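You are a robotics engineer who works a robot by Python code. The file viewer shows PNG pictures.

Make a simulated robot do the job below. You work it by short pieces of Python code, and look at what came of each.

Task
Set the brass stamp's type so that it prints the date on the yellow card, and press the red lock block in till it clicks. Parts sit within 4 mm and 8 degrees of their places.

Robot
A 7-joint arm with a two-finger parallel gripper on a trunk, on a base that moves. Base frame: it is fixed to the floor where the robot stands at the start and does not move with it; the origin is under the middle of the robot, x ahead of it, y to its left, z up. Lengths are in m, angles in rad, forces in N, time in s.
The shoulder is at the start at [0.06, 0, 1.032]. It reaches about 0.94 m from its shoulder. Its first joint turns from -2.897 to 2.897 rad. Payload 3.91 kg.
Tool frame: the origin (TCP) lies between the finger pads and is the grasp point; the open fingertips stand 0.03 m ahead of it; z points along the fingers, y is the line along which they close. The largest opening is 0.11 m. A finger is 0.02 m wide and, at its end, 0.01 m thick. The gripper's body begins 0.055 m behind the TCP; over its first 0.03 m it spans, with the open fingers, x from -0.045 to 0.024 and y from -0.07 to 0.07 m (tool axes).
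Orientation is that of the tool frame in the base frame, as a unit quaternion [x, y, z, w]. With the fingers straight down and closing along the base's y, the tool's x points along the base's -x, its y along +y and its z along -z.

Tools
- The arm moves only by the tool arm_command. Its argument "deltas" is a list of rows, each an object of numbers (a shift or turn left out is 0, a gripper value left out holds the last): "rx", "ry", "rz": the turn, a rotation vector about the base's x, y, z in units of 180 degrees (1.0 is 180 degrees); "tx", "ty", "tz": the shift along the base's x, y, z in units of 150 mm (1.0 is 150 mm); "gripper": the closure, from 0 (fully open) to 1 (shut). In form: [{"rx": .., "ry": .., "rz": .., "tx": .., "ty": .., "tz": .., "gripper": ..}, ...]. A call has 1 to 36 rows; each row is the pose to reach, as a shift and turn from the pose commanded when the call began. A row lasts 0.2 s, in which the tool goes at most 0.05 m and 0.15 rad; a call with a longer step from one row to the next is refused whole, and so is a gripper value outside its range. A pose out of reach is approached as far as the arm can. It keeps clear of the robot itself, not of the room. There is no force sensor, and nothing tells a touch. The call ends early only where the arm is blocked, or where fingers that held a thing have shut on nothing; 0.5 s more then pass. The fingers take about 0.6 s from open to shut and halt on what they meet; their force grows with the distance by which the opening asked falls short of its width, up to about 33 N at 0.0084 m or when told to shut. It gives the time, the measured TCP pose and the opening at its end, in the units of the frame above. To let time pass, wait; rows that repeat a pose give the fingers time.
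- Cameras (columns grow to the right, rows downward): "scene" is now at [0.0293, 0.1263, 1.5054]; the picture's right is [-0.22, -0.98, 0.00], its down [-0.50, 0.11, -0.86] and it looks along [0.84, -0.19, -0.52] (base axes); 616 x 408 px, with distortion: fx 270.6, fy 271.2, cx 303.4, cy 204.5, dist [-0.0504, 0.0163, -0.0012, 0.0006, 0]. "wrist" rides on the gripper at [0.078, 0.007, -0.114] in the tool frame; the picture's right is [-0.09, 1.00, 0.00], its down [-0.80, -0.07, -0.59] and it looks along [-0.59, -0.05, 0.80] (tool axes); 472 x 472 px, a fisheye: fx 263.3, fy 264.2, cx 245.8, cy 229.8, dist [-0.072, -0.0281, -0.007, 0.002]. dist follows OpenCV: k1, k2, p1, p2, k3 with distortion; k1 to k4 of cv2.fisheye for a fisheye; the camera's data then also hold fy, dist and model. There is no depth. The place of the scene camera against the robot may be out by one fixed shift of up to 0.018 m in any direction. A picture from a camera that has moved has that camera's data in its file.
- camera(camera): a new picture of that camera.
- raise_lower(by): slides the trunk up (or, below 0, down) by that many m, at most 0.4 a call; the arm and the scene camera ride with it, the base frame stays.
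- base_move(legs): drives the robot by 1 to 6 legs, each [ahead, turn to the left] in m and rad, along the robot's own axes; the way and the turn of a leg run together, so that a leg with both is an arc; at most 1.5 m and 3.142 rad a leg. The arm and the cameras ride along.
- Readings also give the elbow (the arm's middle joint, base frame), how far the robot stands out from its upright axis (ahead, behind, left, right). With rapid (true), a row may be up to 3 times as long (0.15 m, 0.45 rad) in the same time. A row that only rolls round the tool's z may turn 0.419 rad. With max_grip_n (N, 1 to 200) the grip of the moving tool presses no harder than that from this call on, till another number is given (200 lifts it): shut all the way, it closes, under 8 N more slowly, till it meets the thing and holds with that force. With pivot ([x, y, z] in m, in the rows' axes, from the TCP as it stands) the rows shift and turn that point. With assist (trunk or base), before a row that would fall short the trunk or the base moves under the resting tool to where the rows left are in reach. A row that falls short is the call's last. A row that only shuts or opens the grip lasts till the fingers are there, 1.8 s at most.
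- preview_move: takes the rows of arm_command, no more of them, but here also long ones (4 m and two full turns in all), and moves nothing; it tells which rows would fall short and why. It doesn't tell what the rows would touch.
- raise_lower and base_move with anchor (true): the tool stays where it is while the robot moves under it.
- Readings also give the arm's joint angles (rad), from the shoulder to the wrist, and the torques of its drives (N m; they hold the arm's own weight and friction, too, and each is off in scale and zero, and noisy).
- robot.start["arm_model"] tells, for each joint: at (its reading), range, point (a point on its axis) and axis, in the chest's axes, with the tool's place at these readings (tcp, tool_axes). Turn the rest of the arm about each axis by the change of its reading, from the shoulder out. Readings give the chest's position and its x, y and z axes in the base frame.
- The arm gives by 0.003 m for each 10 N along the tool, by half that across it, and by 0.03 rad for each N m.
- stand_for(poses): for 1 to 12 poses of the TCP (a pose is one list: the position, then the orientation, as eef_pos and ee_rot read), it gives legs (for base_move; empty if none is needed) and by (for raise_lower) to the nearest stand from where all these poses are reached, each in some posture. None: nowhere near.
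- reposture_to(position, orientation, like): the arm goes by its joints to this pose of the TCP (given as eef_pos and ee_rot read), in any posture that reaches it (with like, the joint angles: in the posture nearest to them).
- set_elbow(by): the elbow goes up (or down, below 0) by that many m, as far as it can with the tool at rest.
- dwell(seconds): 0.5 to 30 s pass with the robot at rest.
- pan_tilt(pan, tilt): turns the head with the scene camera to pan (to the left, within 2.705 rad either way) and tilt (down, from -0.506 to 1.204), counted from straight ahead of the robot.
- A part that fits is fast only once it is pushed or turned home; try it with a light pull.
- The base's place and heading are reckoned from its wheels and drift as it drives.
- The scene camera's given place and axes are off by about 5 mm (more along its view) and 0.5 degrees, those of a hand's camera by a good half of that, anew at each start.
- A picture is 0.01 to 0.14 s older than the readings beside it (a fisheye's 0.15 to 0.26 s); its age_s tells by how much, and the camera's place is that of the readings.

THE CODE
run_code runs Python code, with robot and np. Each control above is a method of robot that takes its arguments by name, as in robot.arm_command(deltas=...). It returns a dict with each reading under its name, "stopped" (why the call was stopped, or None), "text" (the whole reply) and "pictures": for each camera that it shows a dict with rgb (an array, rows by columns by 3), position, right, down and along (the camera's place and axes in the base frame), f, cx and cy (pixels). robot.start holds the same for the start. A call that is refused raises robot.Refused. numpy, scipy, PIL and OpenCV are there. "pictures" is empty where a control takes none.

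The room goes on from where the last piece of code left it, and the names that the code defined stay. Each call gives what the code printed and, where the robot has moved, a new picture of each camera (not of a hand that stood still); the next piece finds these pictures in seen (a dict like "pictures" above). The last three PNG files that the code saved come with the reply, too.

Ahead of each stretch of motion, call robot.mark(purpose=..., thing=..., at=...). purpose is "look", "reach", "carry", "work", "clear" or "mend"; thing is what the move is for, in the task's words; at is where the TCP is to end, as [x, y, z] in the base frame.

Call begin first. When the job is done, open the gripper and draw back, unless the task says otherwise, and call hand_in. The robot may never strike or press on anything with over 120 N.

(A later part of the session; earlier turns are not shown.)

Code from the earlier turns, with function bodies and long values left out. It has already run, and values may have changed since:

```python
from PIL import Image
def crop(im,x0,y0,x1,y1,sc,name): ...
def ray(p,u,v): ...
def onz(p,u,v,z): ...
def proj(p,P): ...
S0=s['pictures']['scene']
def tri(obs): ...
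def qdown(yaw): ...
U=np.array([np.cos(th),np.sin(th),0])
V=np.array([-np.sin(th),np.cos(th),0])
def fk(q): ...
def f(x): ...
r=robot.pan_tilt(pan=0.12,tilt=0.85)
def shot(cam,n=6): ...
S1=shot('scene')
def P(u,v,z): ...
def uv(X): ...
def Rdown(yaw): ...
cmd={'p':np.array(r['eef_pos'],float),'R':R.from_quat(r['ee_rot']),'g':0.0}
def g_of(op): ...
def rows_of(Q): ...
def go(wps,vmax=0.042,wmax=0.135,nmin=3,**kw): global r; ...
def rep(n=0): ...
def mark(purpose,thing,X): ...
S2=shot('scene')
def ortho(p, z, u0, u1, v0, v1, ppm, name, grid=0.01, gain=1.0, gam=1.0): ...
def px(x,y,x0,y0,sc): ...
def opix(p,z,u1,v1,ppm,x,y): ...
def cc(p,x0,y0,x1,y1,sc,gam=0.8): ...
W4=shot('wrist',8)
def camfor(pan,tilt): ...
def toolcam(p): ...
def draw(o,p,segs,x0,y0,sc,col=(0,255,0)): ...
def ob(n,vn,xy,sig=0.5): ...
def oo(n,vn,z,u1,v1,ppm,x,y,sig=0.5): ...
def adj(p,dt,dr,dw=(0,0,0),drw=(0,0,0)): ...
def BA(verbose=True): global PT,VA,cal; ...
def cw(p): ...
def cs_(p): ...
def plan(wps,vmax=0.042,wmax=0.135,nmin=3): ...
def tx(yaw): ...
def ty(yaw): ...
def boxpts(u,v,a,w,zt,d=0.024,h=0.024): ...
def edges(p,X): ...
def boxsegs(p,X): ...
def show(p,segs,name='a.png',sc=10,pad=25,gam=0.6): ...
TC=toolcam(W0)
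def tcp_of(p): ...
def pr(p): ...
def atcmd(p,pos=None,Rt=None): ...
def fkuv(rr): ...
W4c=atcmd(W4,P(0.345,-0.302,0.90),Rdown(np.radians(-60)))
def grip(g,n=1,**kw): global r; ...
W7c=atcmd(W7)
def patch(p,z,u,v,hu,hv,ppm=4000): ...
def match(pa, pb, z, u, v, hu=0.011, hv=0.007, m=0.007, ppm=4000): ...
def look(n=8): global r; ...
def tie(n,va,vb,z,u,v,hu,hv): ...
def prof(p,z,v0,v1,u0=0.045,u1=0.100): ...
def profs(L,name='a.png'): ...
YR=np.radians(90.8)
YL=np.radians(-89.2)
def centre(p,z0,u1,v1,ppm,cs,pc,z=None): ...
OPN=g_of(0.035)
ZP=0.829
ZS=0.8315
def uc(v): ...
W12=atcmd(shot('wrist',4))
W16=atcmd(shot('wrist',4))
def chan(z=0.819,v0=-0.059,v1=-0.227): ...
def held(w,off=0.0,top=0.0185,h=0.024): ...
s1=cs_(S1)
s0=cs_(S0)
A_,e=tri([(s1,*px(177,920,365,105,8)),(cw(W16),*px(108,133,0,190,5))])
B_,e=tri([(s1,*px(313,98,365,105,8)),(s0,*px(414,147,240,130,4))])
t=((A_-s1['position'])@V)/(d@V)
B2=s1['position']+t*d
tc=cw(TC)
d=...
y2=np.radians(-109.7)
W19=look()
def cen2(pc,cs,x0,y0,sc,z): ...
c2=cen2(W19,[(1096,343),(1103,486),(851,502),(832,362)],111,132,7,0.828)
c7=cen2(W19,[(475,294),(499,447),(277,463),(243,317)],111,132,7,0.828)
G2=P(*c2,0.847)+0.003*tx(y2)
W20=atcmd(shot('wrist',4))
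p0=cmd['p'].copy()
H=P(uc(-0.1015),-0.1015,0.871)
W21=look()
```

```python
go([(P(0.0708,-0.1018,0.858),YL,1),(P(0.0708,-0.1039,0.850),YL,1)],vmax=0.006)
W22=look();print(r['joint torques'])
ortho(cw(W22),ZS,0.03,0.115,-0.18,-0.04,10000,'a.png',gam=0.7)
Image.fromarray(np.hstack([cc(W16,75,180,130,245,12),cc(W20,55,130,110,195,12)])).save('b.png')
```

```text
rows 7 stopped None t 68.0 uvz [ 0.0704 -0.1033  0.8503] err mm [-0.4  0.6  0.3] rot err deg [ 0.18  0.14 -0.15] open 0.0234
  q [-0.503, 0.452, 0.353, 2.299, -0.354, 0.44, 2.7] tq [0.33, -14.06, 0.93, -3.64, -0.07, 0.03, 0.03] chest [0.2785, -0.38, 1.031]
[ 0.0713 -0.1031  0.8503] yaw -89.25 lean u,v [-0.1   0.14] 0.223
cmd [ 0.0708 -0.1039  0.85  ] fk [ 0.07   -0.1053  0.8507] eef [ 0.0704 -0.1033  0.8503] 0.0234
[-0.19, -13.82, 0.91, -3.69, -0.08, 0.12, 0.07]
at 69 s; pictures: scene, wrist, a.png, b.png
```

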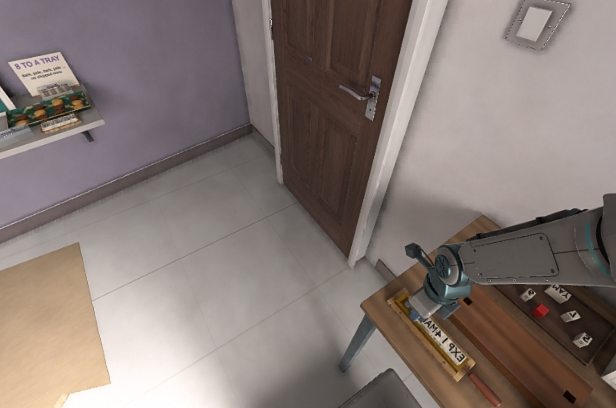

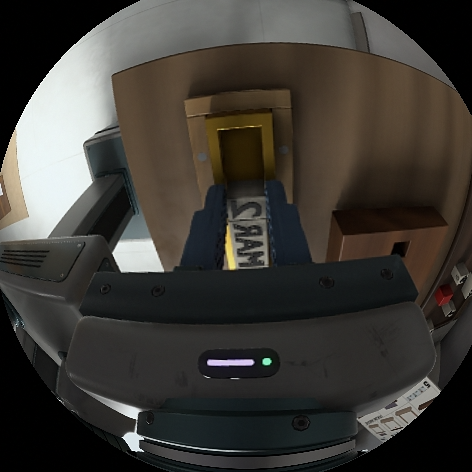

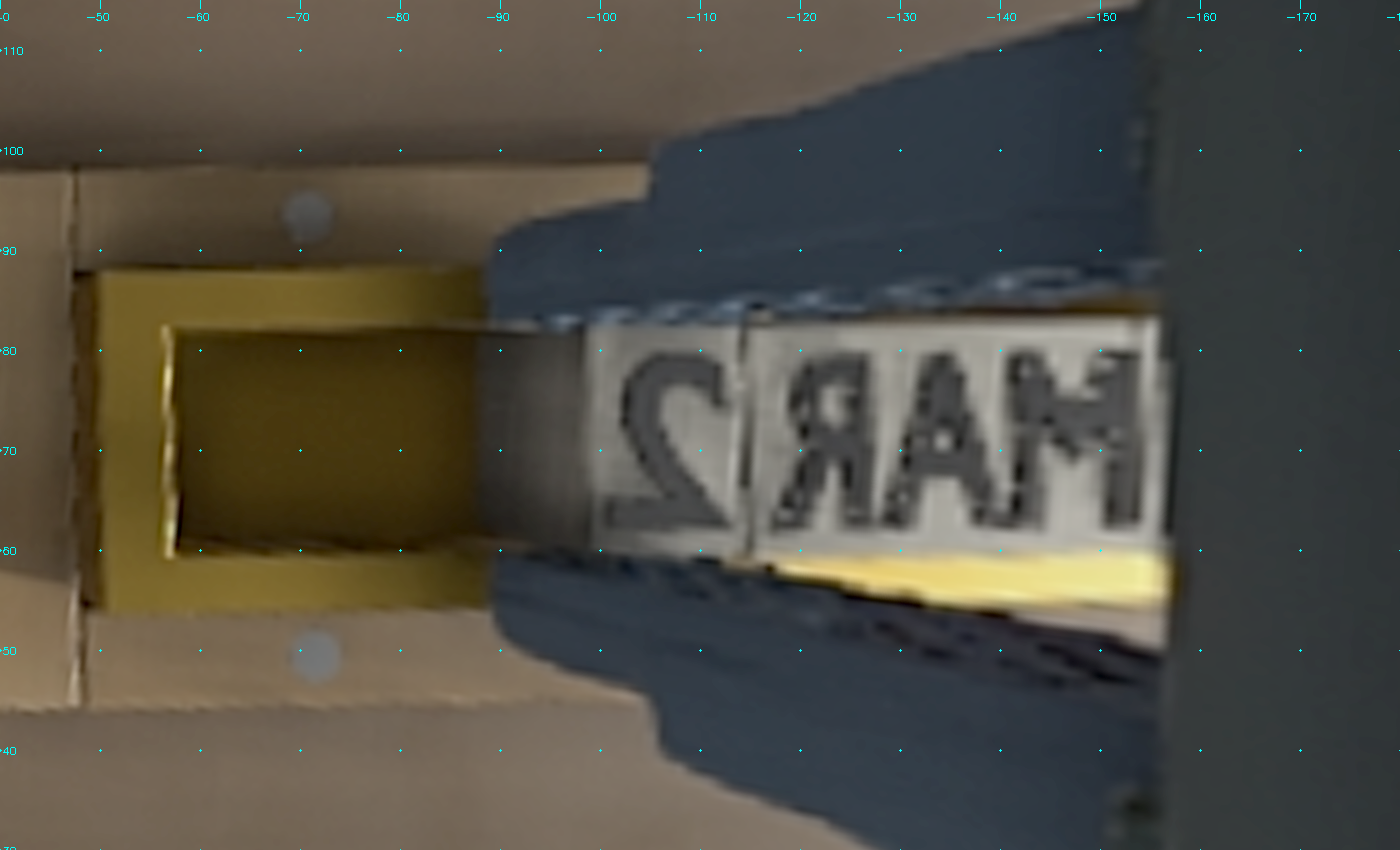

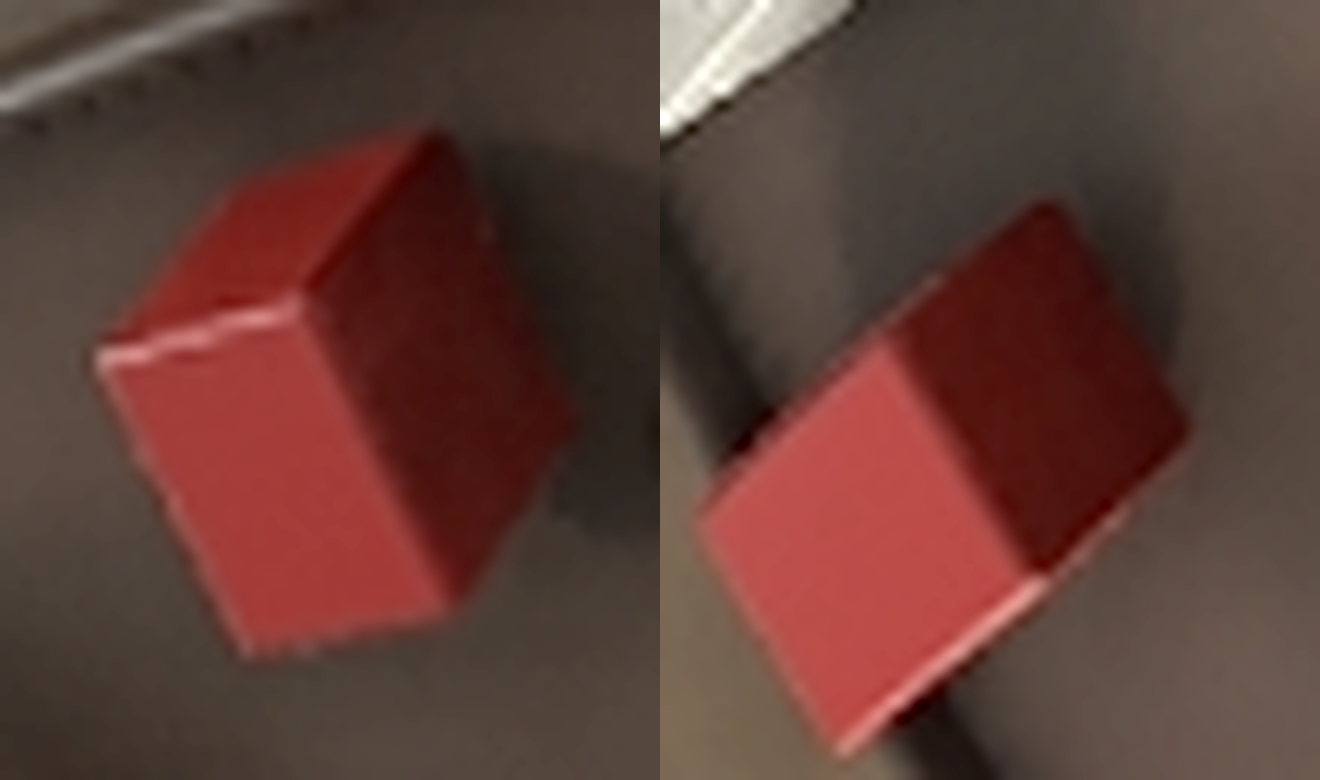

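```python
mark('clear','type piece 2',cmd['p']+[0,0,0.03])
grip(OPN)
y7=np.radians(-112.5);c7=np.array([0.3790,-0.3100]);G7=P(*c7,0.847)-0.003*tx(y7)
p0=cmd['p'].copy()
mark('reach','type piece 7',G7)
go([(p0+[0,0,0.028],YL,OPN),(P(0.12,-0.135,0.90),YL-0.03,OPN),(G7+[0,0,0.052]-0.03*U+0.02*V,y7+0.03,OPN),(G7+[0,0,0.028],y7,OPN),(G7,y7,OPN)])
W23=atcmd(shot('wrist',4))
show(cw(W23),boxsegs(W23,boxpts(*c7,np.radians(-22.5),0.016,ZP)),pad=40)
```

```text
rows 1 stopped None t 69.1 uvz [ 0.0693 -0.1038  0.8502] err mm [-1.5  0.1  0.2] rot err deg [ 0.18  0.14 -0.15] open 0.0351
  q [-0.504, 0.452, 0.349, 2.302, -0.356, 0.436, 2.704] tq [-0.22, -14.29, 1.15, -4.5, -0.04, 0.07, 0.04] chest [0.2784, -0.3798, 1.0309]
rows 14 stopped None t 72.1 uvz [ 0.3785 -0.3135  0.846 ] err mm [ 0.6 -0.7 -1. ] rot err deg [0.1  0.31 0.26] open 0.0351
  q [0.045, 0.787, 0.218, 1.592, -0.218, 0.791, 2.222] tq [-0.25, -22.65, 1.33, -6.28, -0.06, -0.07, 0.1] chest [0.2786, -0.3784, 1.0302]
a.png crop 182 129 10
at 72 s; pictures: scene, wrist, a.png
```

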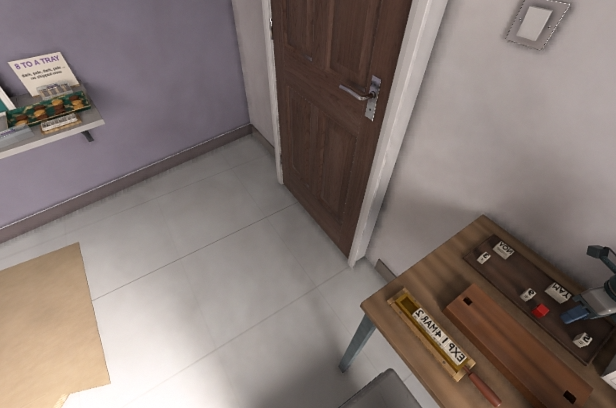

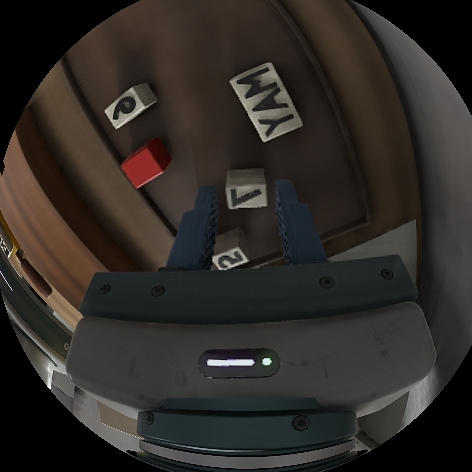

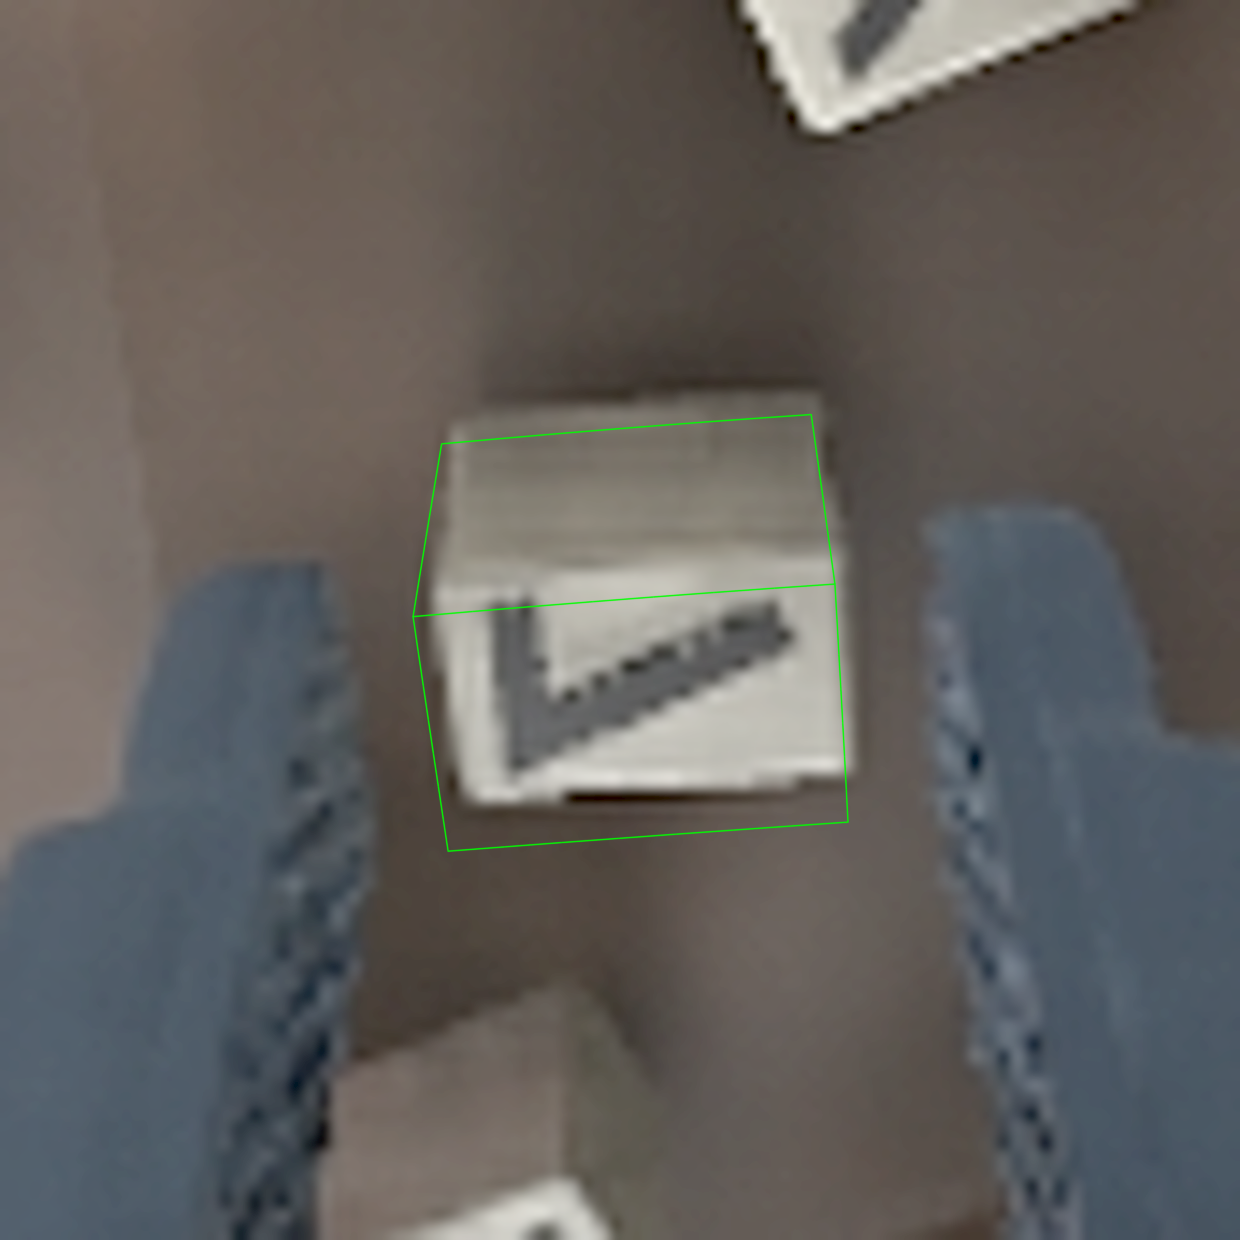

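```python
print(r['text'])
grip(1.0)
print(r['text'])
W24=atcmd(shot('wrist',6));pr(W24['raw']);print(uv(cmd['p']))
show(cw(W24),boxsegs(W24,held(0.0156,0.003)),pad=40)
for n,u,v,hu,hv in (('h9',.345,-.225,.011,.0065),('hMAY',.414,-.265,.011,.018)):
    print(n,[(match(VA['W11'],cw(w),0.829,u,v,hu,hv)[0]*1000).round(1) for w in (W4c,W7c,W12,W19,W20,W24)])
```

```text
t: 72.1
eef_pos: [0.8709, -0.1834, 0.846]
ee_rot: [0.762, 0.648, -0.002, -0.002]
opening: 0.0351
joint angles: [0.045, 0.787, 0.218, 1.592, -0.218, 0.791, 2.222]
joint torques: [-0.25, -22.65, 1.33, -6.28, -0.06, -0.07, 0.1]
elbow: [0.6275, -0.3044, 1.2731]
joints allow a turn about the tool's z of: [1.571, -5.76]
trunk travel left (down, up): [-0.477, 0.133]
robot x, y, heading: [0.2822, -0.3812, 0.221]
stands out: [0.682, 0.257, 0.281, 0.258]
chest position: [0.2786, -0.3784, 1.0302]
chest axes: [[0.975, 0.222, -0.0002], [-0.222, 0.975, -0.0001], [0.0002, 0.0002, 1.0]]
head pan, tilt: [1.002, 0.848]
rows 1 stopped None t 73.1 uvz [ 0.3781 -0.3143  0.8469] err mm [ 0.2 -1.5 -0.1] rot err deg [-0.    0.26  0.26] open 0.0232
  q [0.045, 0.785, 0.218, 1.592, -0.218, 0.792, 2.222] tq [-0.62, -21.47, 1.0, -6.56, -0.06, -0.01, 0.09] chest [0.2785, -0.3784, 1.0302]
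t: 73.1
eef_pos: [0.8707, -0.1843, 0.8469]
ee_rot: [0.762, 0.648, -0.002, -0.001]
opening: 0.0232
joint angles: [0.045, 0.785, 0.218, 1.592, -0.218, 0.792, 2.222]
joint torques: [-0.62, -21.47, 1.0, -6.56, -0.06, -0.01, 0.09]
elbow: [0.6275, -0.3044, 1.2731]
joints allow a turn about the tool's z of: [1.571, -5.76]
trunk travel left (down, up): [-0.477, 0.133]
robot x, y, heading: [0.2822, -0.3812, 0.221]
stands out: [0.682, 0.257, 0.281, 0.258]
chest position: [0.2785, -0.3784, 1.0302]
chest axes: [[0.975, 0.2221, -0.0001], [-0.2221, 0.975, -0.0001], [0.0001, 0.0001, 1.0]]
head pan, tilt: [1.002, 0.848]
[ 0.3783 -0.313   0.8463] yaw -112.24 lean u,v [-0.3   0.01] 0.231
[ 0.3779 -0.3128  0.847 ]
a.png crop 182 129 10
h9 [array([-0.8, -0.1]), array([ 0.6, -0.3]), array([ 0.1, -0.2]), array([2. , 0.4]), array([2.1, 0.5]), array([1.2, 0.3])]
hMAY [array([-1. ,  0.2]), array([ 0.1, -0.3]), array([ 0.3, -0.3]), array([2.3, 0.1]), array([2.3, 0.3]), array([ 1.5, -0.1])]
at 73 s; pictures: scene, wrist, a.png
```

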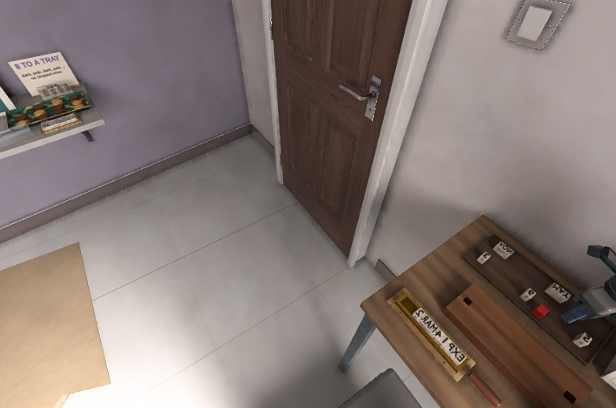

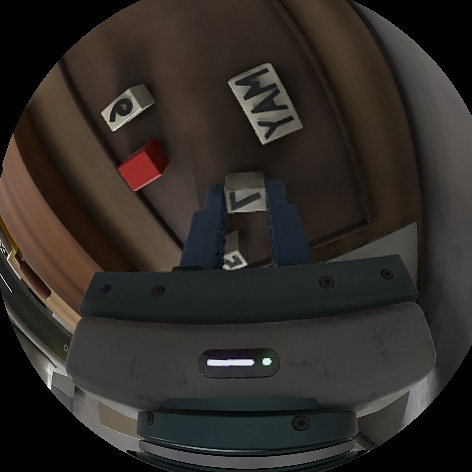

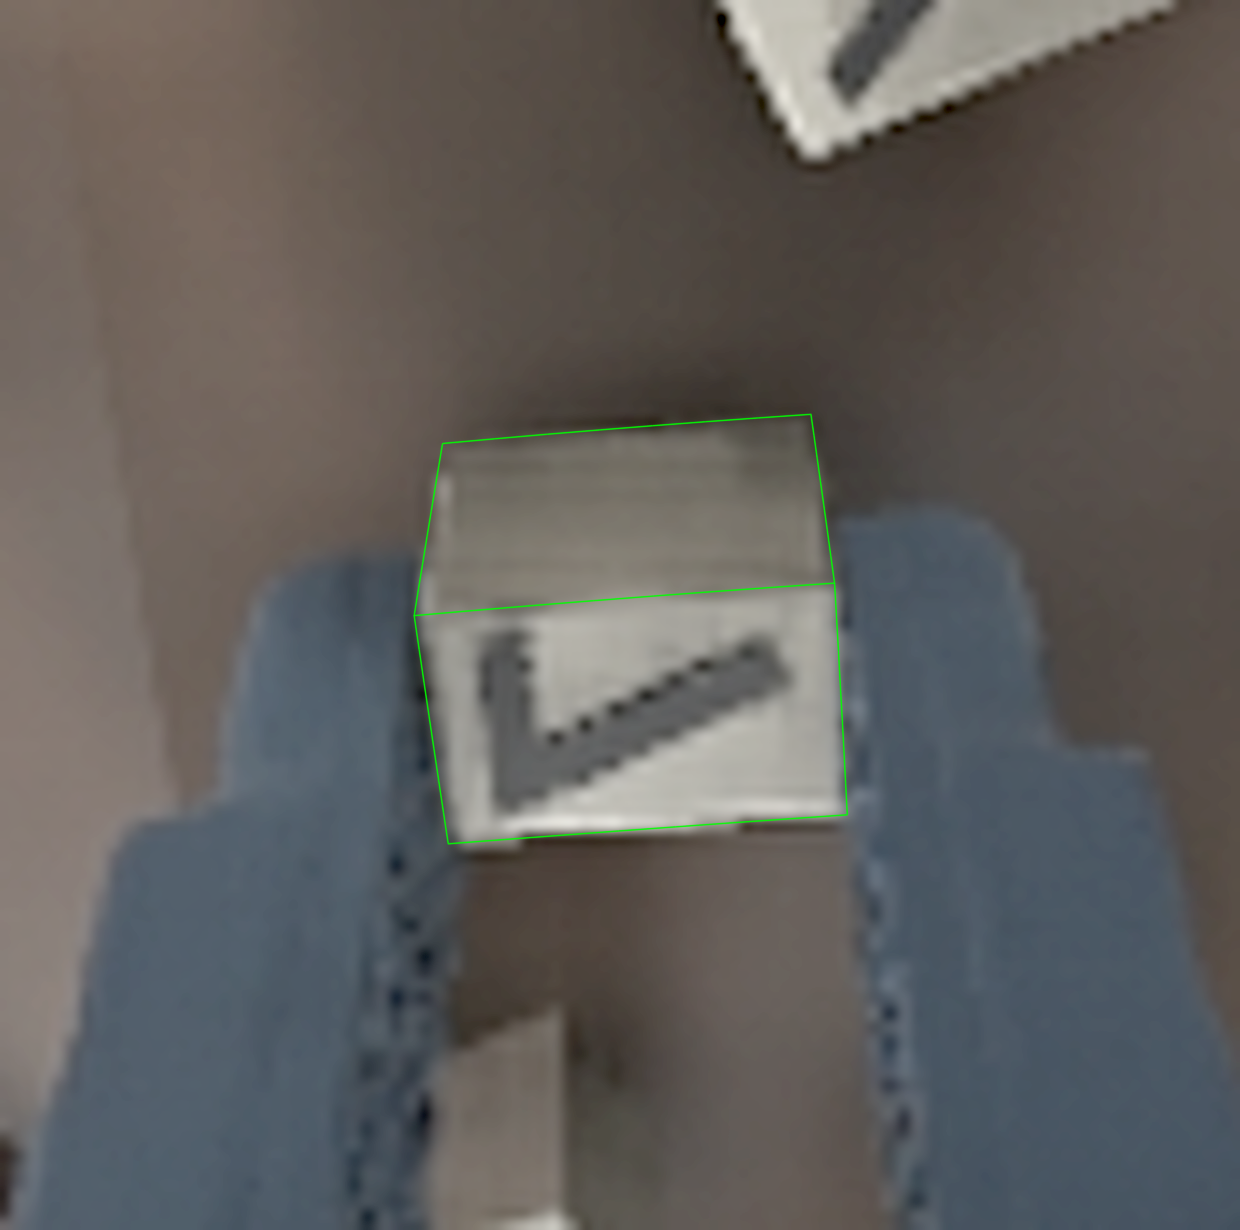

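```python
mark('carry','type piece 7',P(uc(-0.088),-0.088,0.850))
p0=cmd['p'].copy();H=P(uc(-0.0855)+0.0003,-0.0855,0.872)
wp=[(p0+[0,0,0.038],y7,1),(P(0.33,-0.27,0.92),y7+0.5,1),(P(0.095,-0.098,0.908),YR-0.2,1),(H,YR,1)]
print(len(plan(wp)),robot.preview_move(deltas=rows_of(plan(wp)))['text'])
go(wp)
W25=look();print(uv(np.array(r['elbow'])))
ortho(cw(W25),0.830,0.03,0.115,-0.18,-0.04,10000,'a.png',gam=0.8)
show(cw(W25),boxsegs(W25,held(0.0156,0.003))+chan(v1=-0.13),'b.png',pad=20,gam=0.8)
```

```text
31 would fall short: row 26, 27, 28, 29, 30, 31 (row 26: joint 6, 7 at its end (1 is at the shoulder); short by 0.004 m and 1.536 rad; another posture of the arm reaches the last pose; with assist the robot looks for a place from which the rows are in reach)
rows 31 stopped None t 79.6 uvz [ 0.0694 -0.0864  0.8717] err mm [-1.1 -0.9 -0.3] rot err deg [-0.07  0.09  0.1 ] open 0.0232
  q [0.023, 0.675, 1.061, 2.251, -0.922, 0.757, 0.105] tq [-0.02, -14.19, 4.47, -3.96, -0.09, 0.05, 0.06] chest [0.2781, -0.3797, 1.032]
[ 0.0698 -0.0866  0.8722] yaw 90.7 lean u,v [ 0.13 -0.23] 0.216
cmd [ 0.0705 -0.0855  0.872 ] fk [ 0.0699 -0.0871  0.873 ] eef [ 0.0697 -0.0865  0.8718] 0.0232
[ 0.0686 -0.3442  1.3183]
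b.png crop 190 96 9
at 80 s; pictures: scene, wrist, a.png, b.png
```

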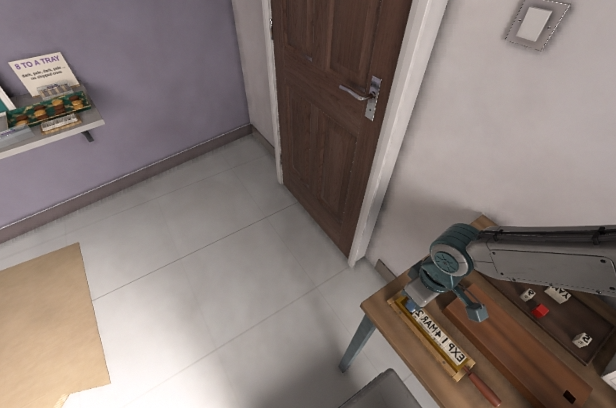

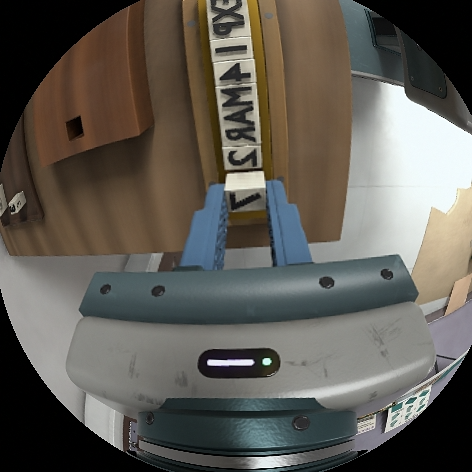

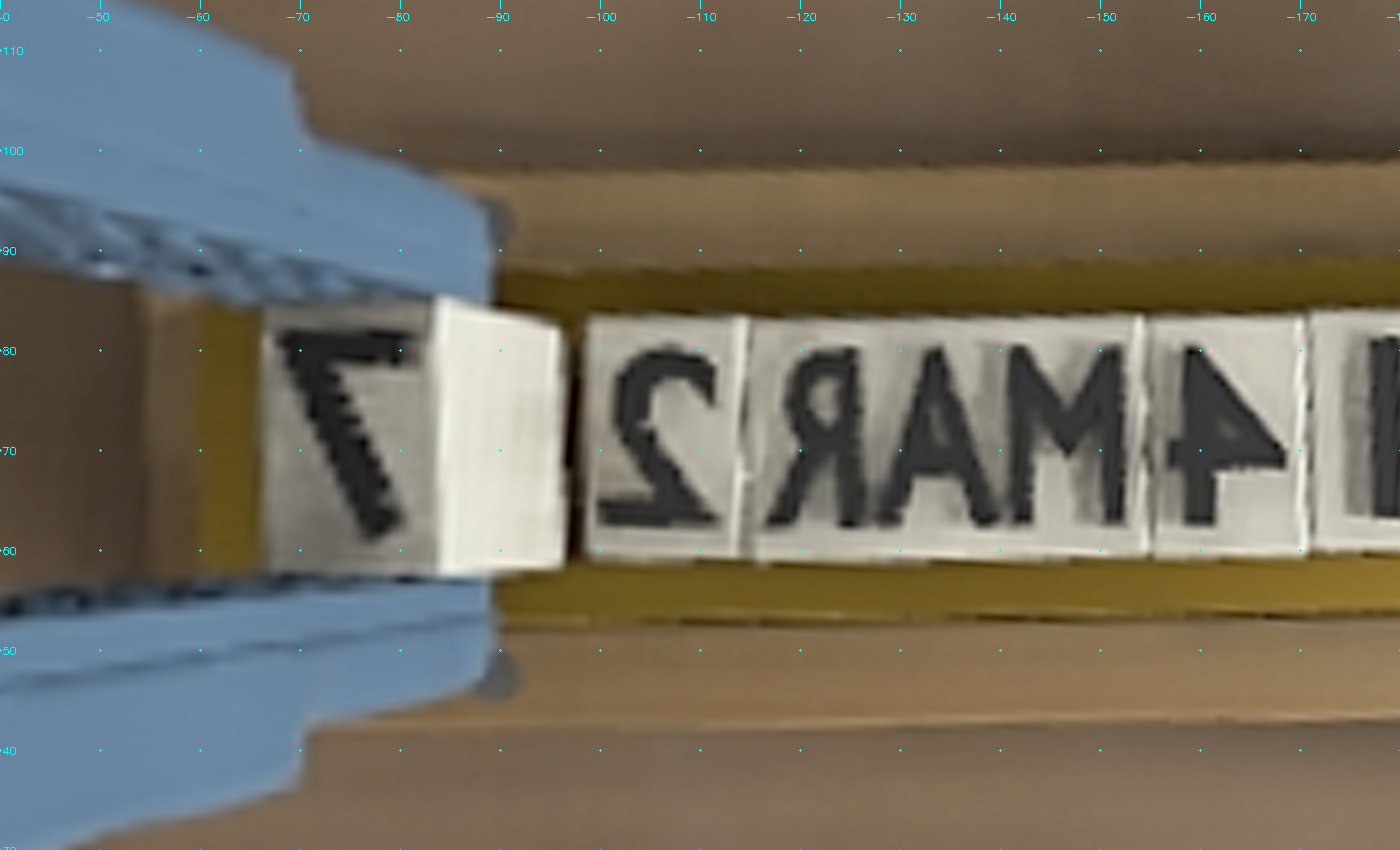

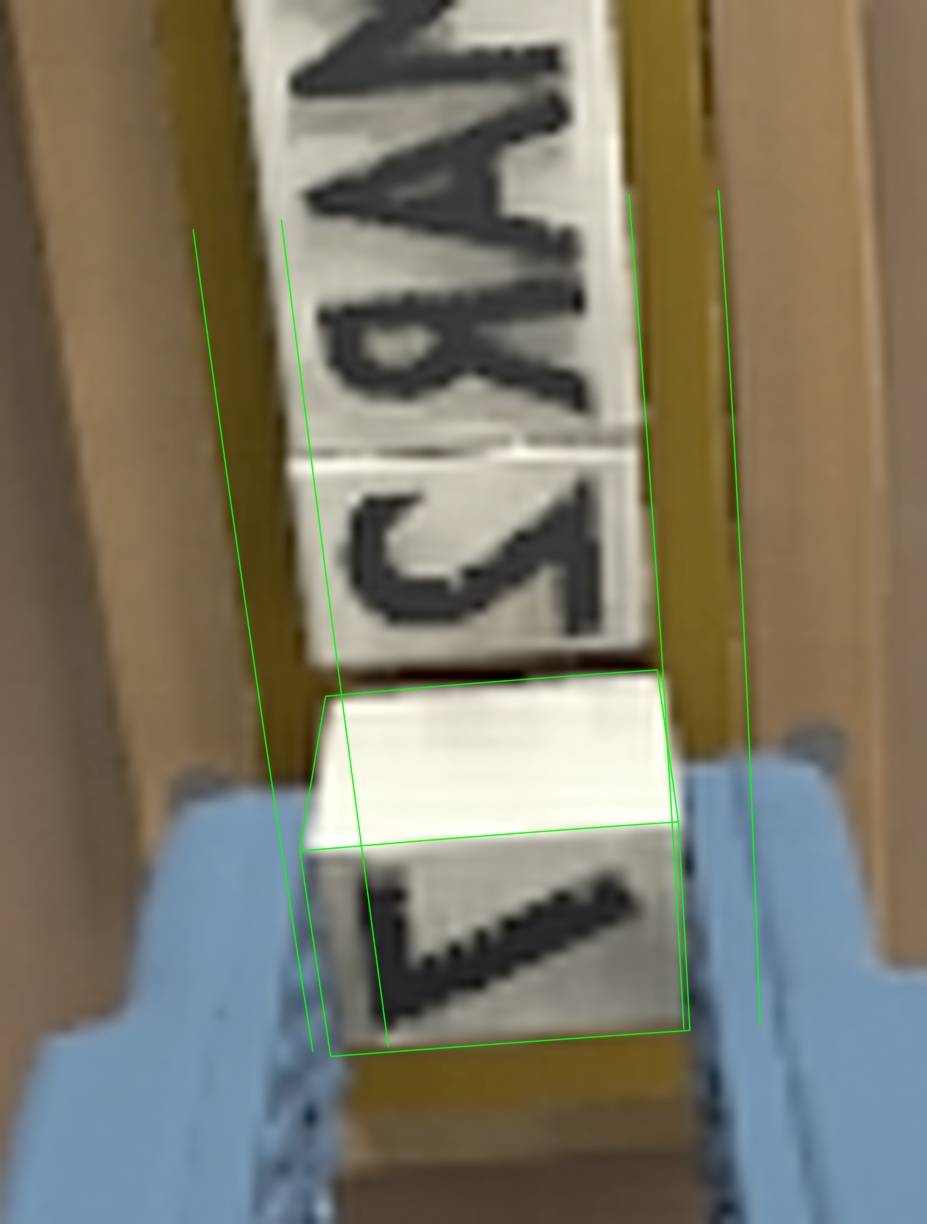

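```python
go([(P(0.0710,-0.0858,0.859),YR,1),(P(0.0710,-0.0882,0.850),YR,1)],vmax=0.006)
W26=look();print(r['joint torques'])
ortho(cw(W26),ZS,0.03,0.115,-0.18,-0.04,10000,'a.png',gam=0.8)
ortho(cw(W12),0.825,0.305,0.36,-0.295,-0.235,15000,'b.png',gam=0.7)
ortho(cw(W7c),0.825,0.305,0.36,-0.295,-0.235,15000,'c.png',gam=0.7)
```

```text
rows 8 stopped None t 81.9 uvz [ 0.0706 -0.089   0.8506] err mm [-0.4 -0.8  0.6] rot err deg [-0.07  0.09  0.01] open 0.0232
  q [-0.023, 0.707, 0.991, 2.262, -0.986, 0.712, 0.15] tq [-0.2, -13.72, 4.15, -3.79, -0.04, 0.15, 0.05] chest [0.278, -0.3797, 1.032]
[ 0.072  -0.0883  0.8506] yaw 90.68 lean u,v [ 0.07 -0.12] 0.225
cmd [ 0.071  -0.0882  0.85  ] fk [ 0.0699 -0.0897  0.8505] eef [ 0.0706 -0.0889  0.8505] 0.0232
[-0.26, -14.03, 4.07, -3.87, -0.11, 0.01, 0.1]
at 82 s; pictures: scene, wrist, a.png, b.png, c.png
```

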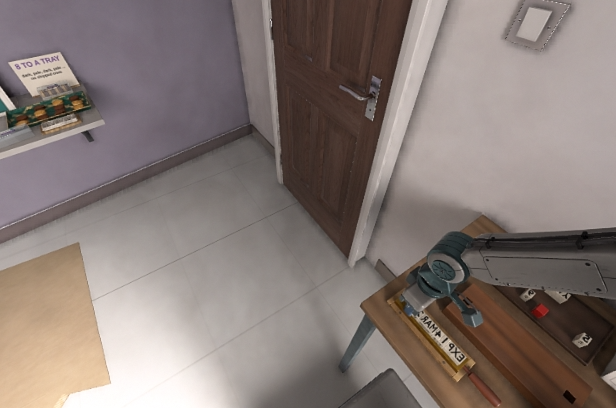

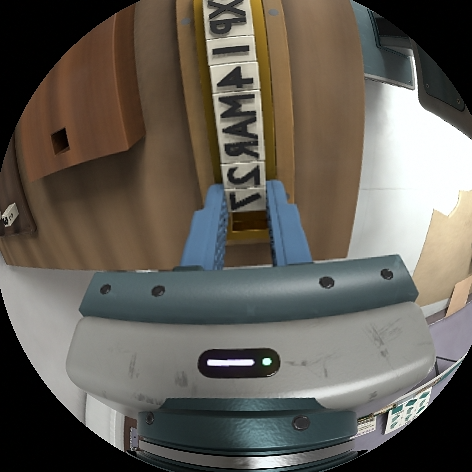

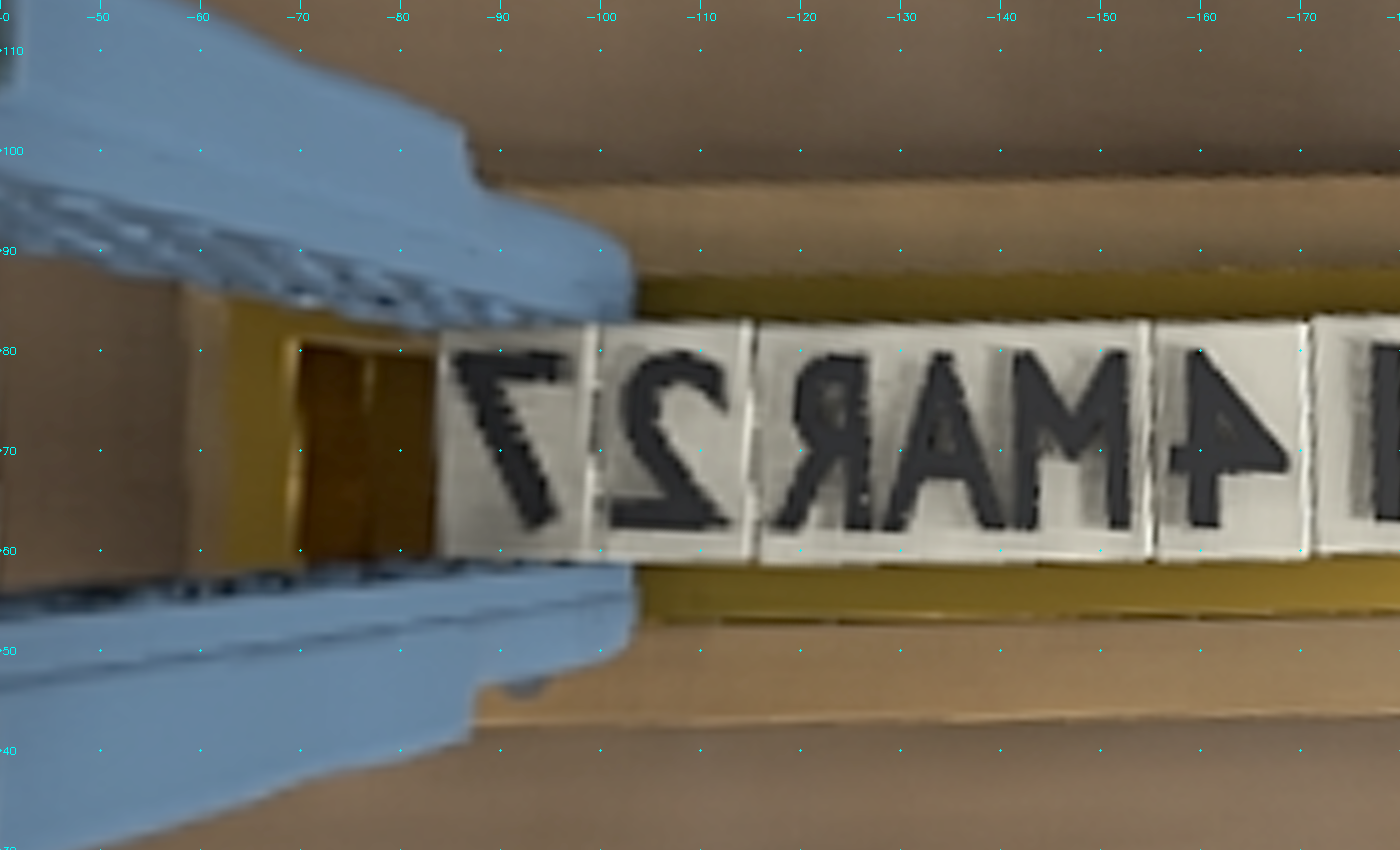

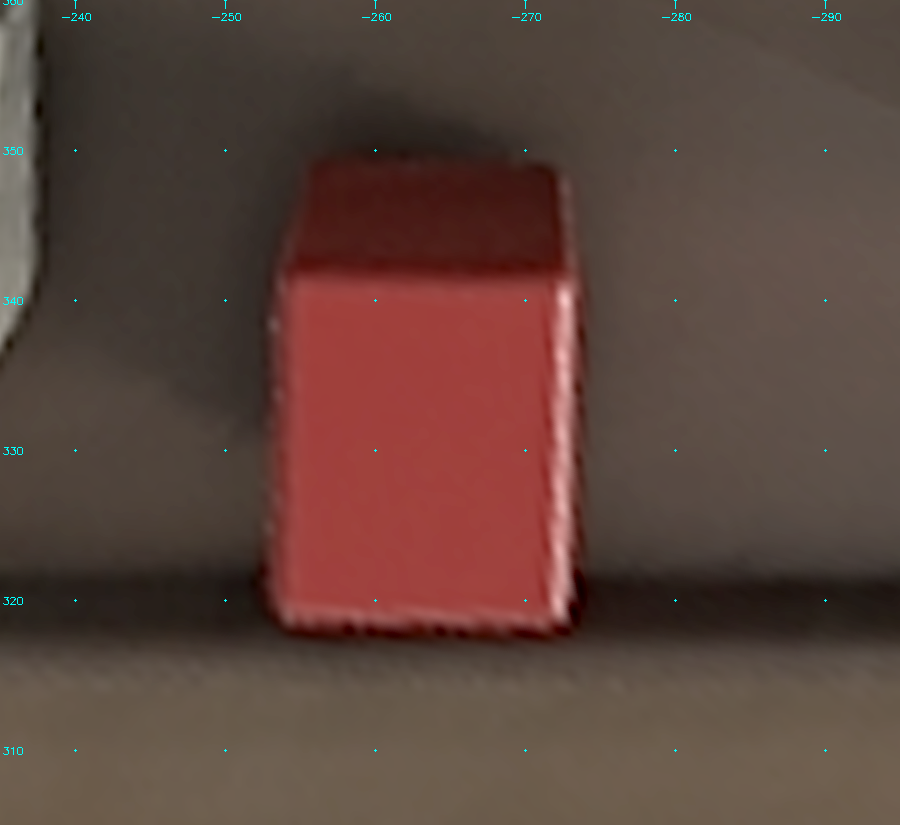

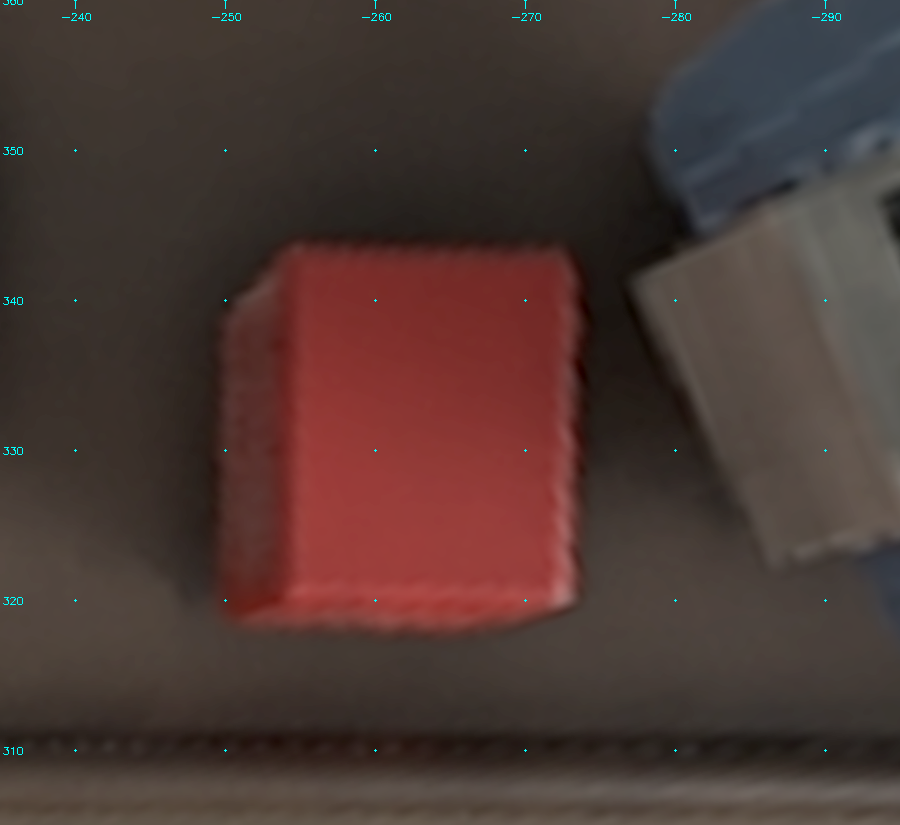

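```python
mark('clear','type piece 7',cmd['p']+[0,0,0.03])
grip(OPN)
W27=atcmd(shot('wrist',6))
yR=np.radians(89);cR=np.array([0.3312,-0.2632]);GR=P(*cR,0.8485)
p0=cmd['p'].copy()
mark('reach','red lock block',GR)
go([(p0+[0,0,0.028],YR,OPN),(P(0.12,-0.12,0.90),YR,OPN),(GR+[0,0,0.05]-0.03*U+0.02*V,yR,OPN),(GR+[0,0,0.026],yR,OPN),(GR,yR,OPN)])
W28=atcmd(shot('wrist',4));print(uv(np.array(r['elbow'])))
show(cw(W28),boxsegs(W28,boxpts(*cR,np.radians(-1),0.020,0.827,h=0.022)),pad=40)
```

```text
rows 1 stopped None t 82.9 uvz [ 0.0707 -0.0888  0.8504] err mm [-0.3 -0.6  0.4] rot err deg [-0.07  0.09  0.01] open 0.0352
  q [-0.023, 0.707, 0.991, 2.262, -0.986, 0.712, 0.15] tq [-0.15, -14.15, 4.39, -3.67, -0.03, 0.01, 0.08] chest [0.2781, -0.3797, 1.032]
rows 13 stopped None t 85.7 uvz [ 0.3309 -0.2632  0.8493] err mm [-0.3  0.   0.8] rot err deg [-0.07  0.09  0.02] open 0.0352
  q [0.45, 0.96, 0.972, 1.752, -0.953, 0.979, -0.644] tq [0.12, -19.47, 6.28, -4.3, -0.13, -0.06, 0.07] chest [0.2785, -0.3787, 1.03]
[ 0.1207 -0.4854  1.2316]
a.png crop 183 130 10
at 86 s; pictures: scene, wrist, a.png
```

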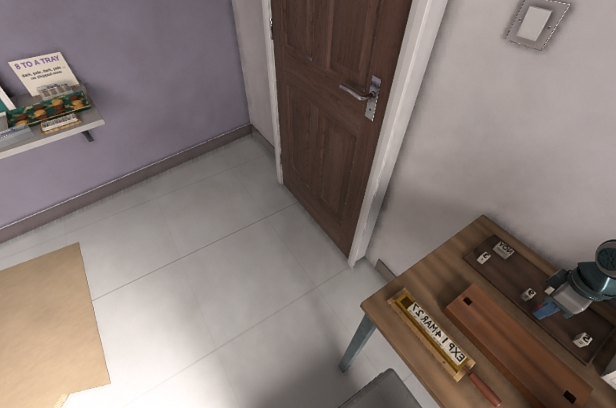

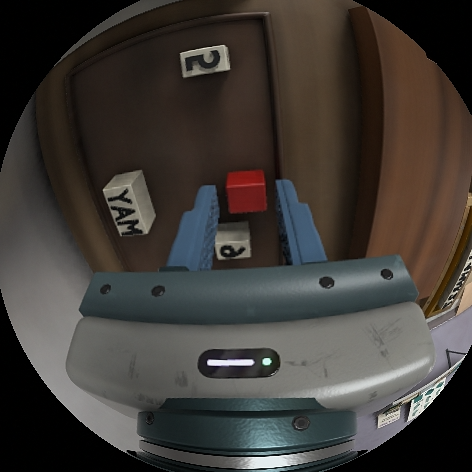

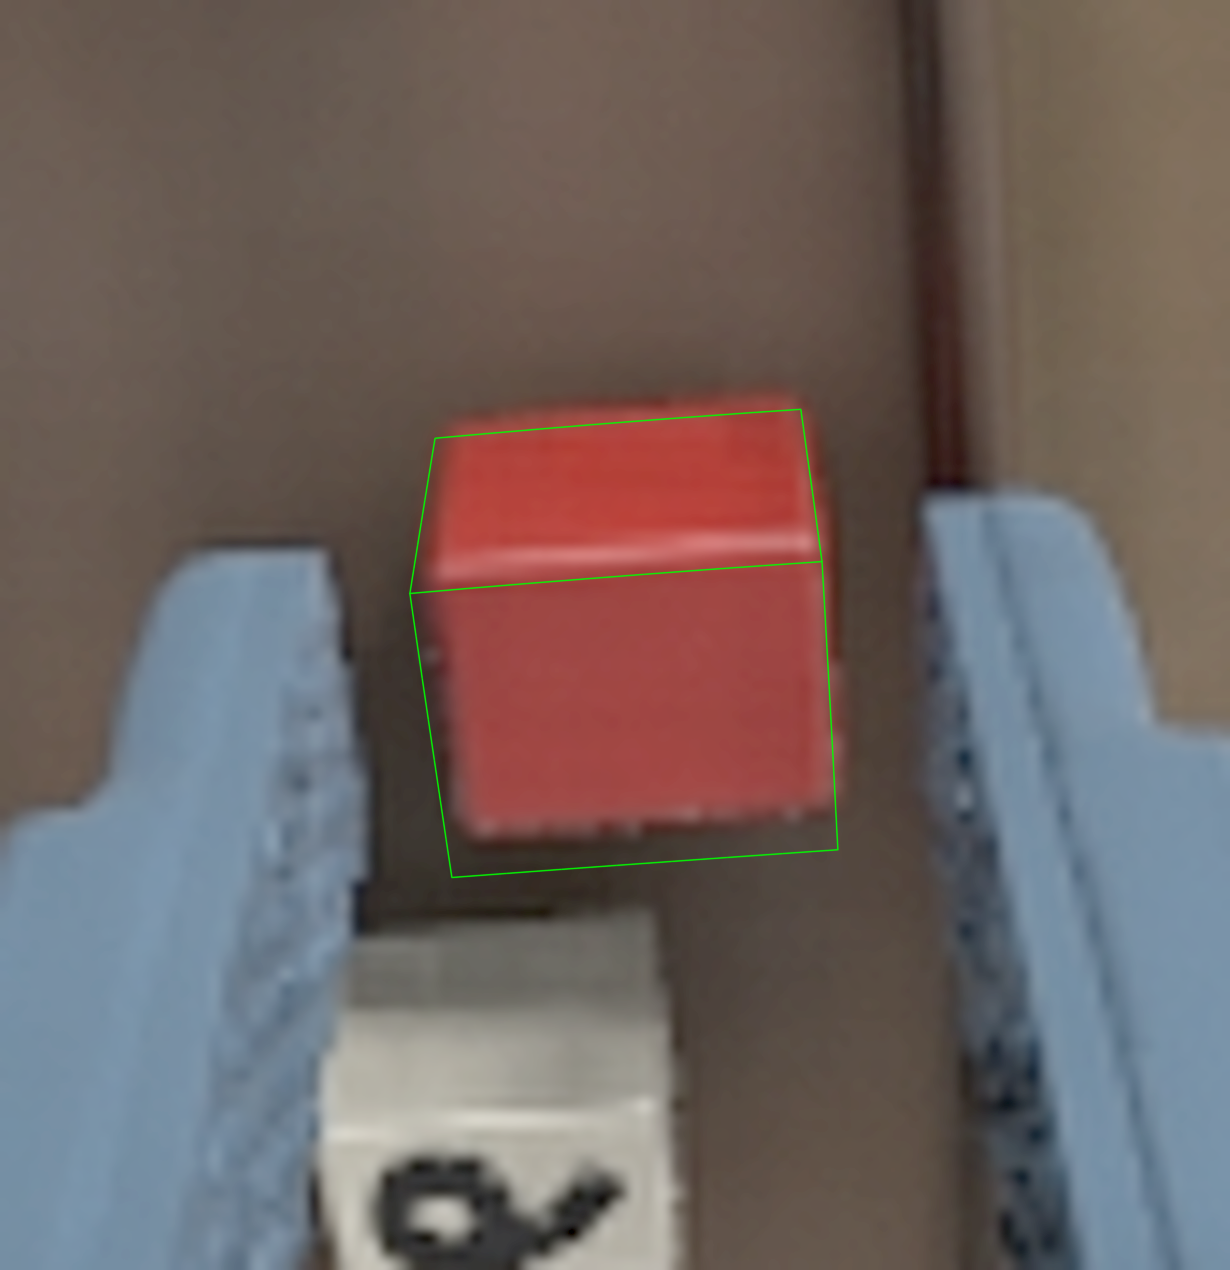

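```python
grip(1.0,max_grip_n=200)
assert 0.020<r['opening']<0.025
W29=atcmd(shot('wrist',6))
mark('carry','red lock block',P(0.0707,-0.0716,0.8515))
p0=cmd['p'].copy();H=P(0.0707,-0.0716,0.876)
go([(p0+[0,0,0.038],yR,1),(P(0.29,-0.235,0.915),yR,1),(P(0.095,-0.084,0.912),YR,1),(H,YR,1)])
W30=look();print(r['joint torques'])
ortho(cw(W30),0.832,0.03,0.115,-0.16,-0.02,10000,'a.png',gam=0.8)
show(cw(W30),boxsegs(W30,held(0.020,0.0,top=0.0215,h=0.022))+chan(v1=-0.11),'b.png',pad=20,gam=0.8)
```

```text
rows 1 stopped None t 86.3 uvz [ 0.3309 -0.2633  0.8491] err mm [-0.3 -0.1  0.6] rot err deg [-0.07  0.09  0.02] open 0.0227
  q [0.449, 0.96, 0.97, 1.752, -0.953, 0.979, -0.644] tq [-0.04, -19.68, 6.56, -4.48, -0.07, -0.02, 0.11] chest [0.2785, -0.3787, 1.03]
rows 13 stopped None t 89.2 uvz [ 0.0698 -0.0725  0.8769] err mm [-0.9 -0.9  0.9] rot err deg [-0.18 -0.14  0.17] open 0.0227
  q [-0.016, 0.679, 1.051, 2.215, -0.895, 0.775, 0.094] tq [0.3, -13.77, 5.08, -4.57, 0.03, 0.11, 0.04] chest [0.2786, -0.3786, 1.0303]
[ 0.0703 -0.0721  0.8755] yaw 90.96 lean u,v [ 0.05 -0.1 ] 0.232
cmd [ 0.0707 -0.0716  0.876 ] fk [ 0.0702 -0.0724  0.875 ] eef [ 0.0699 -0.0725  0.8772] 0.0227
[-0.04, -14.5, 4.69, -4.39, -0.04, 0.04, 0.04]
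b.png crop 193 103 9
at 90 s; pictures: scene, wrist, a.png, b.png
```

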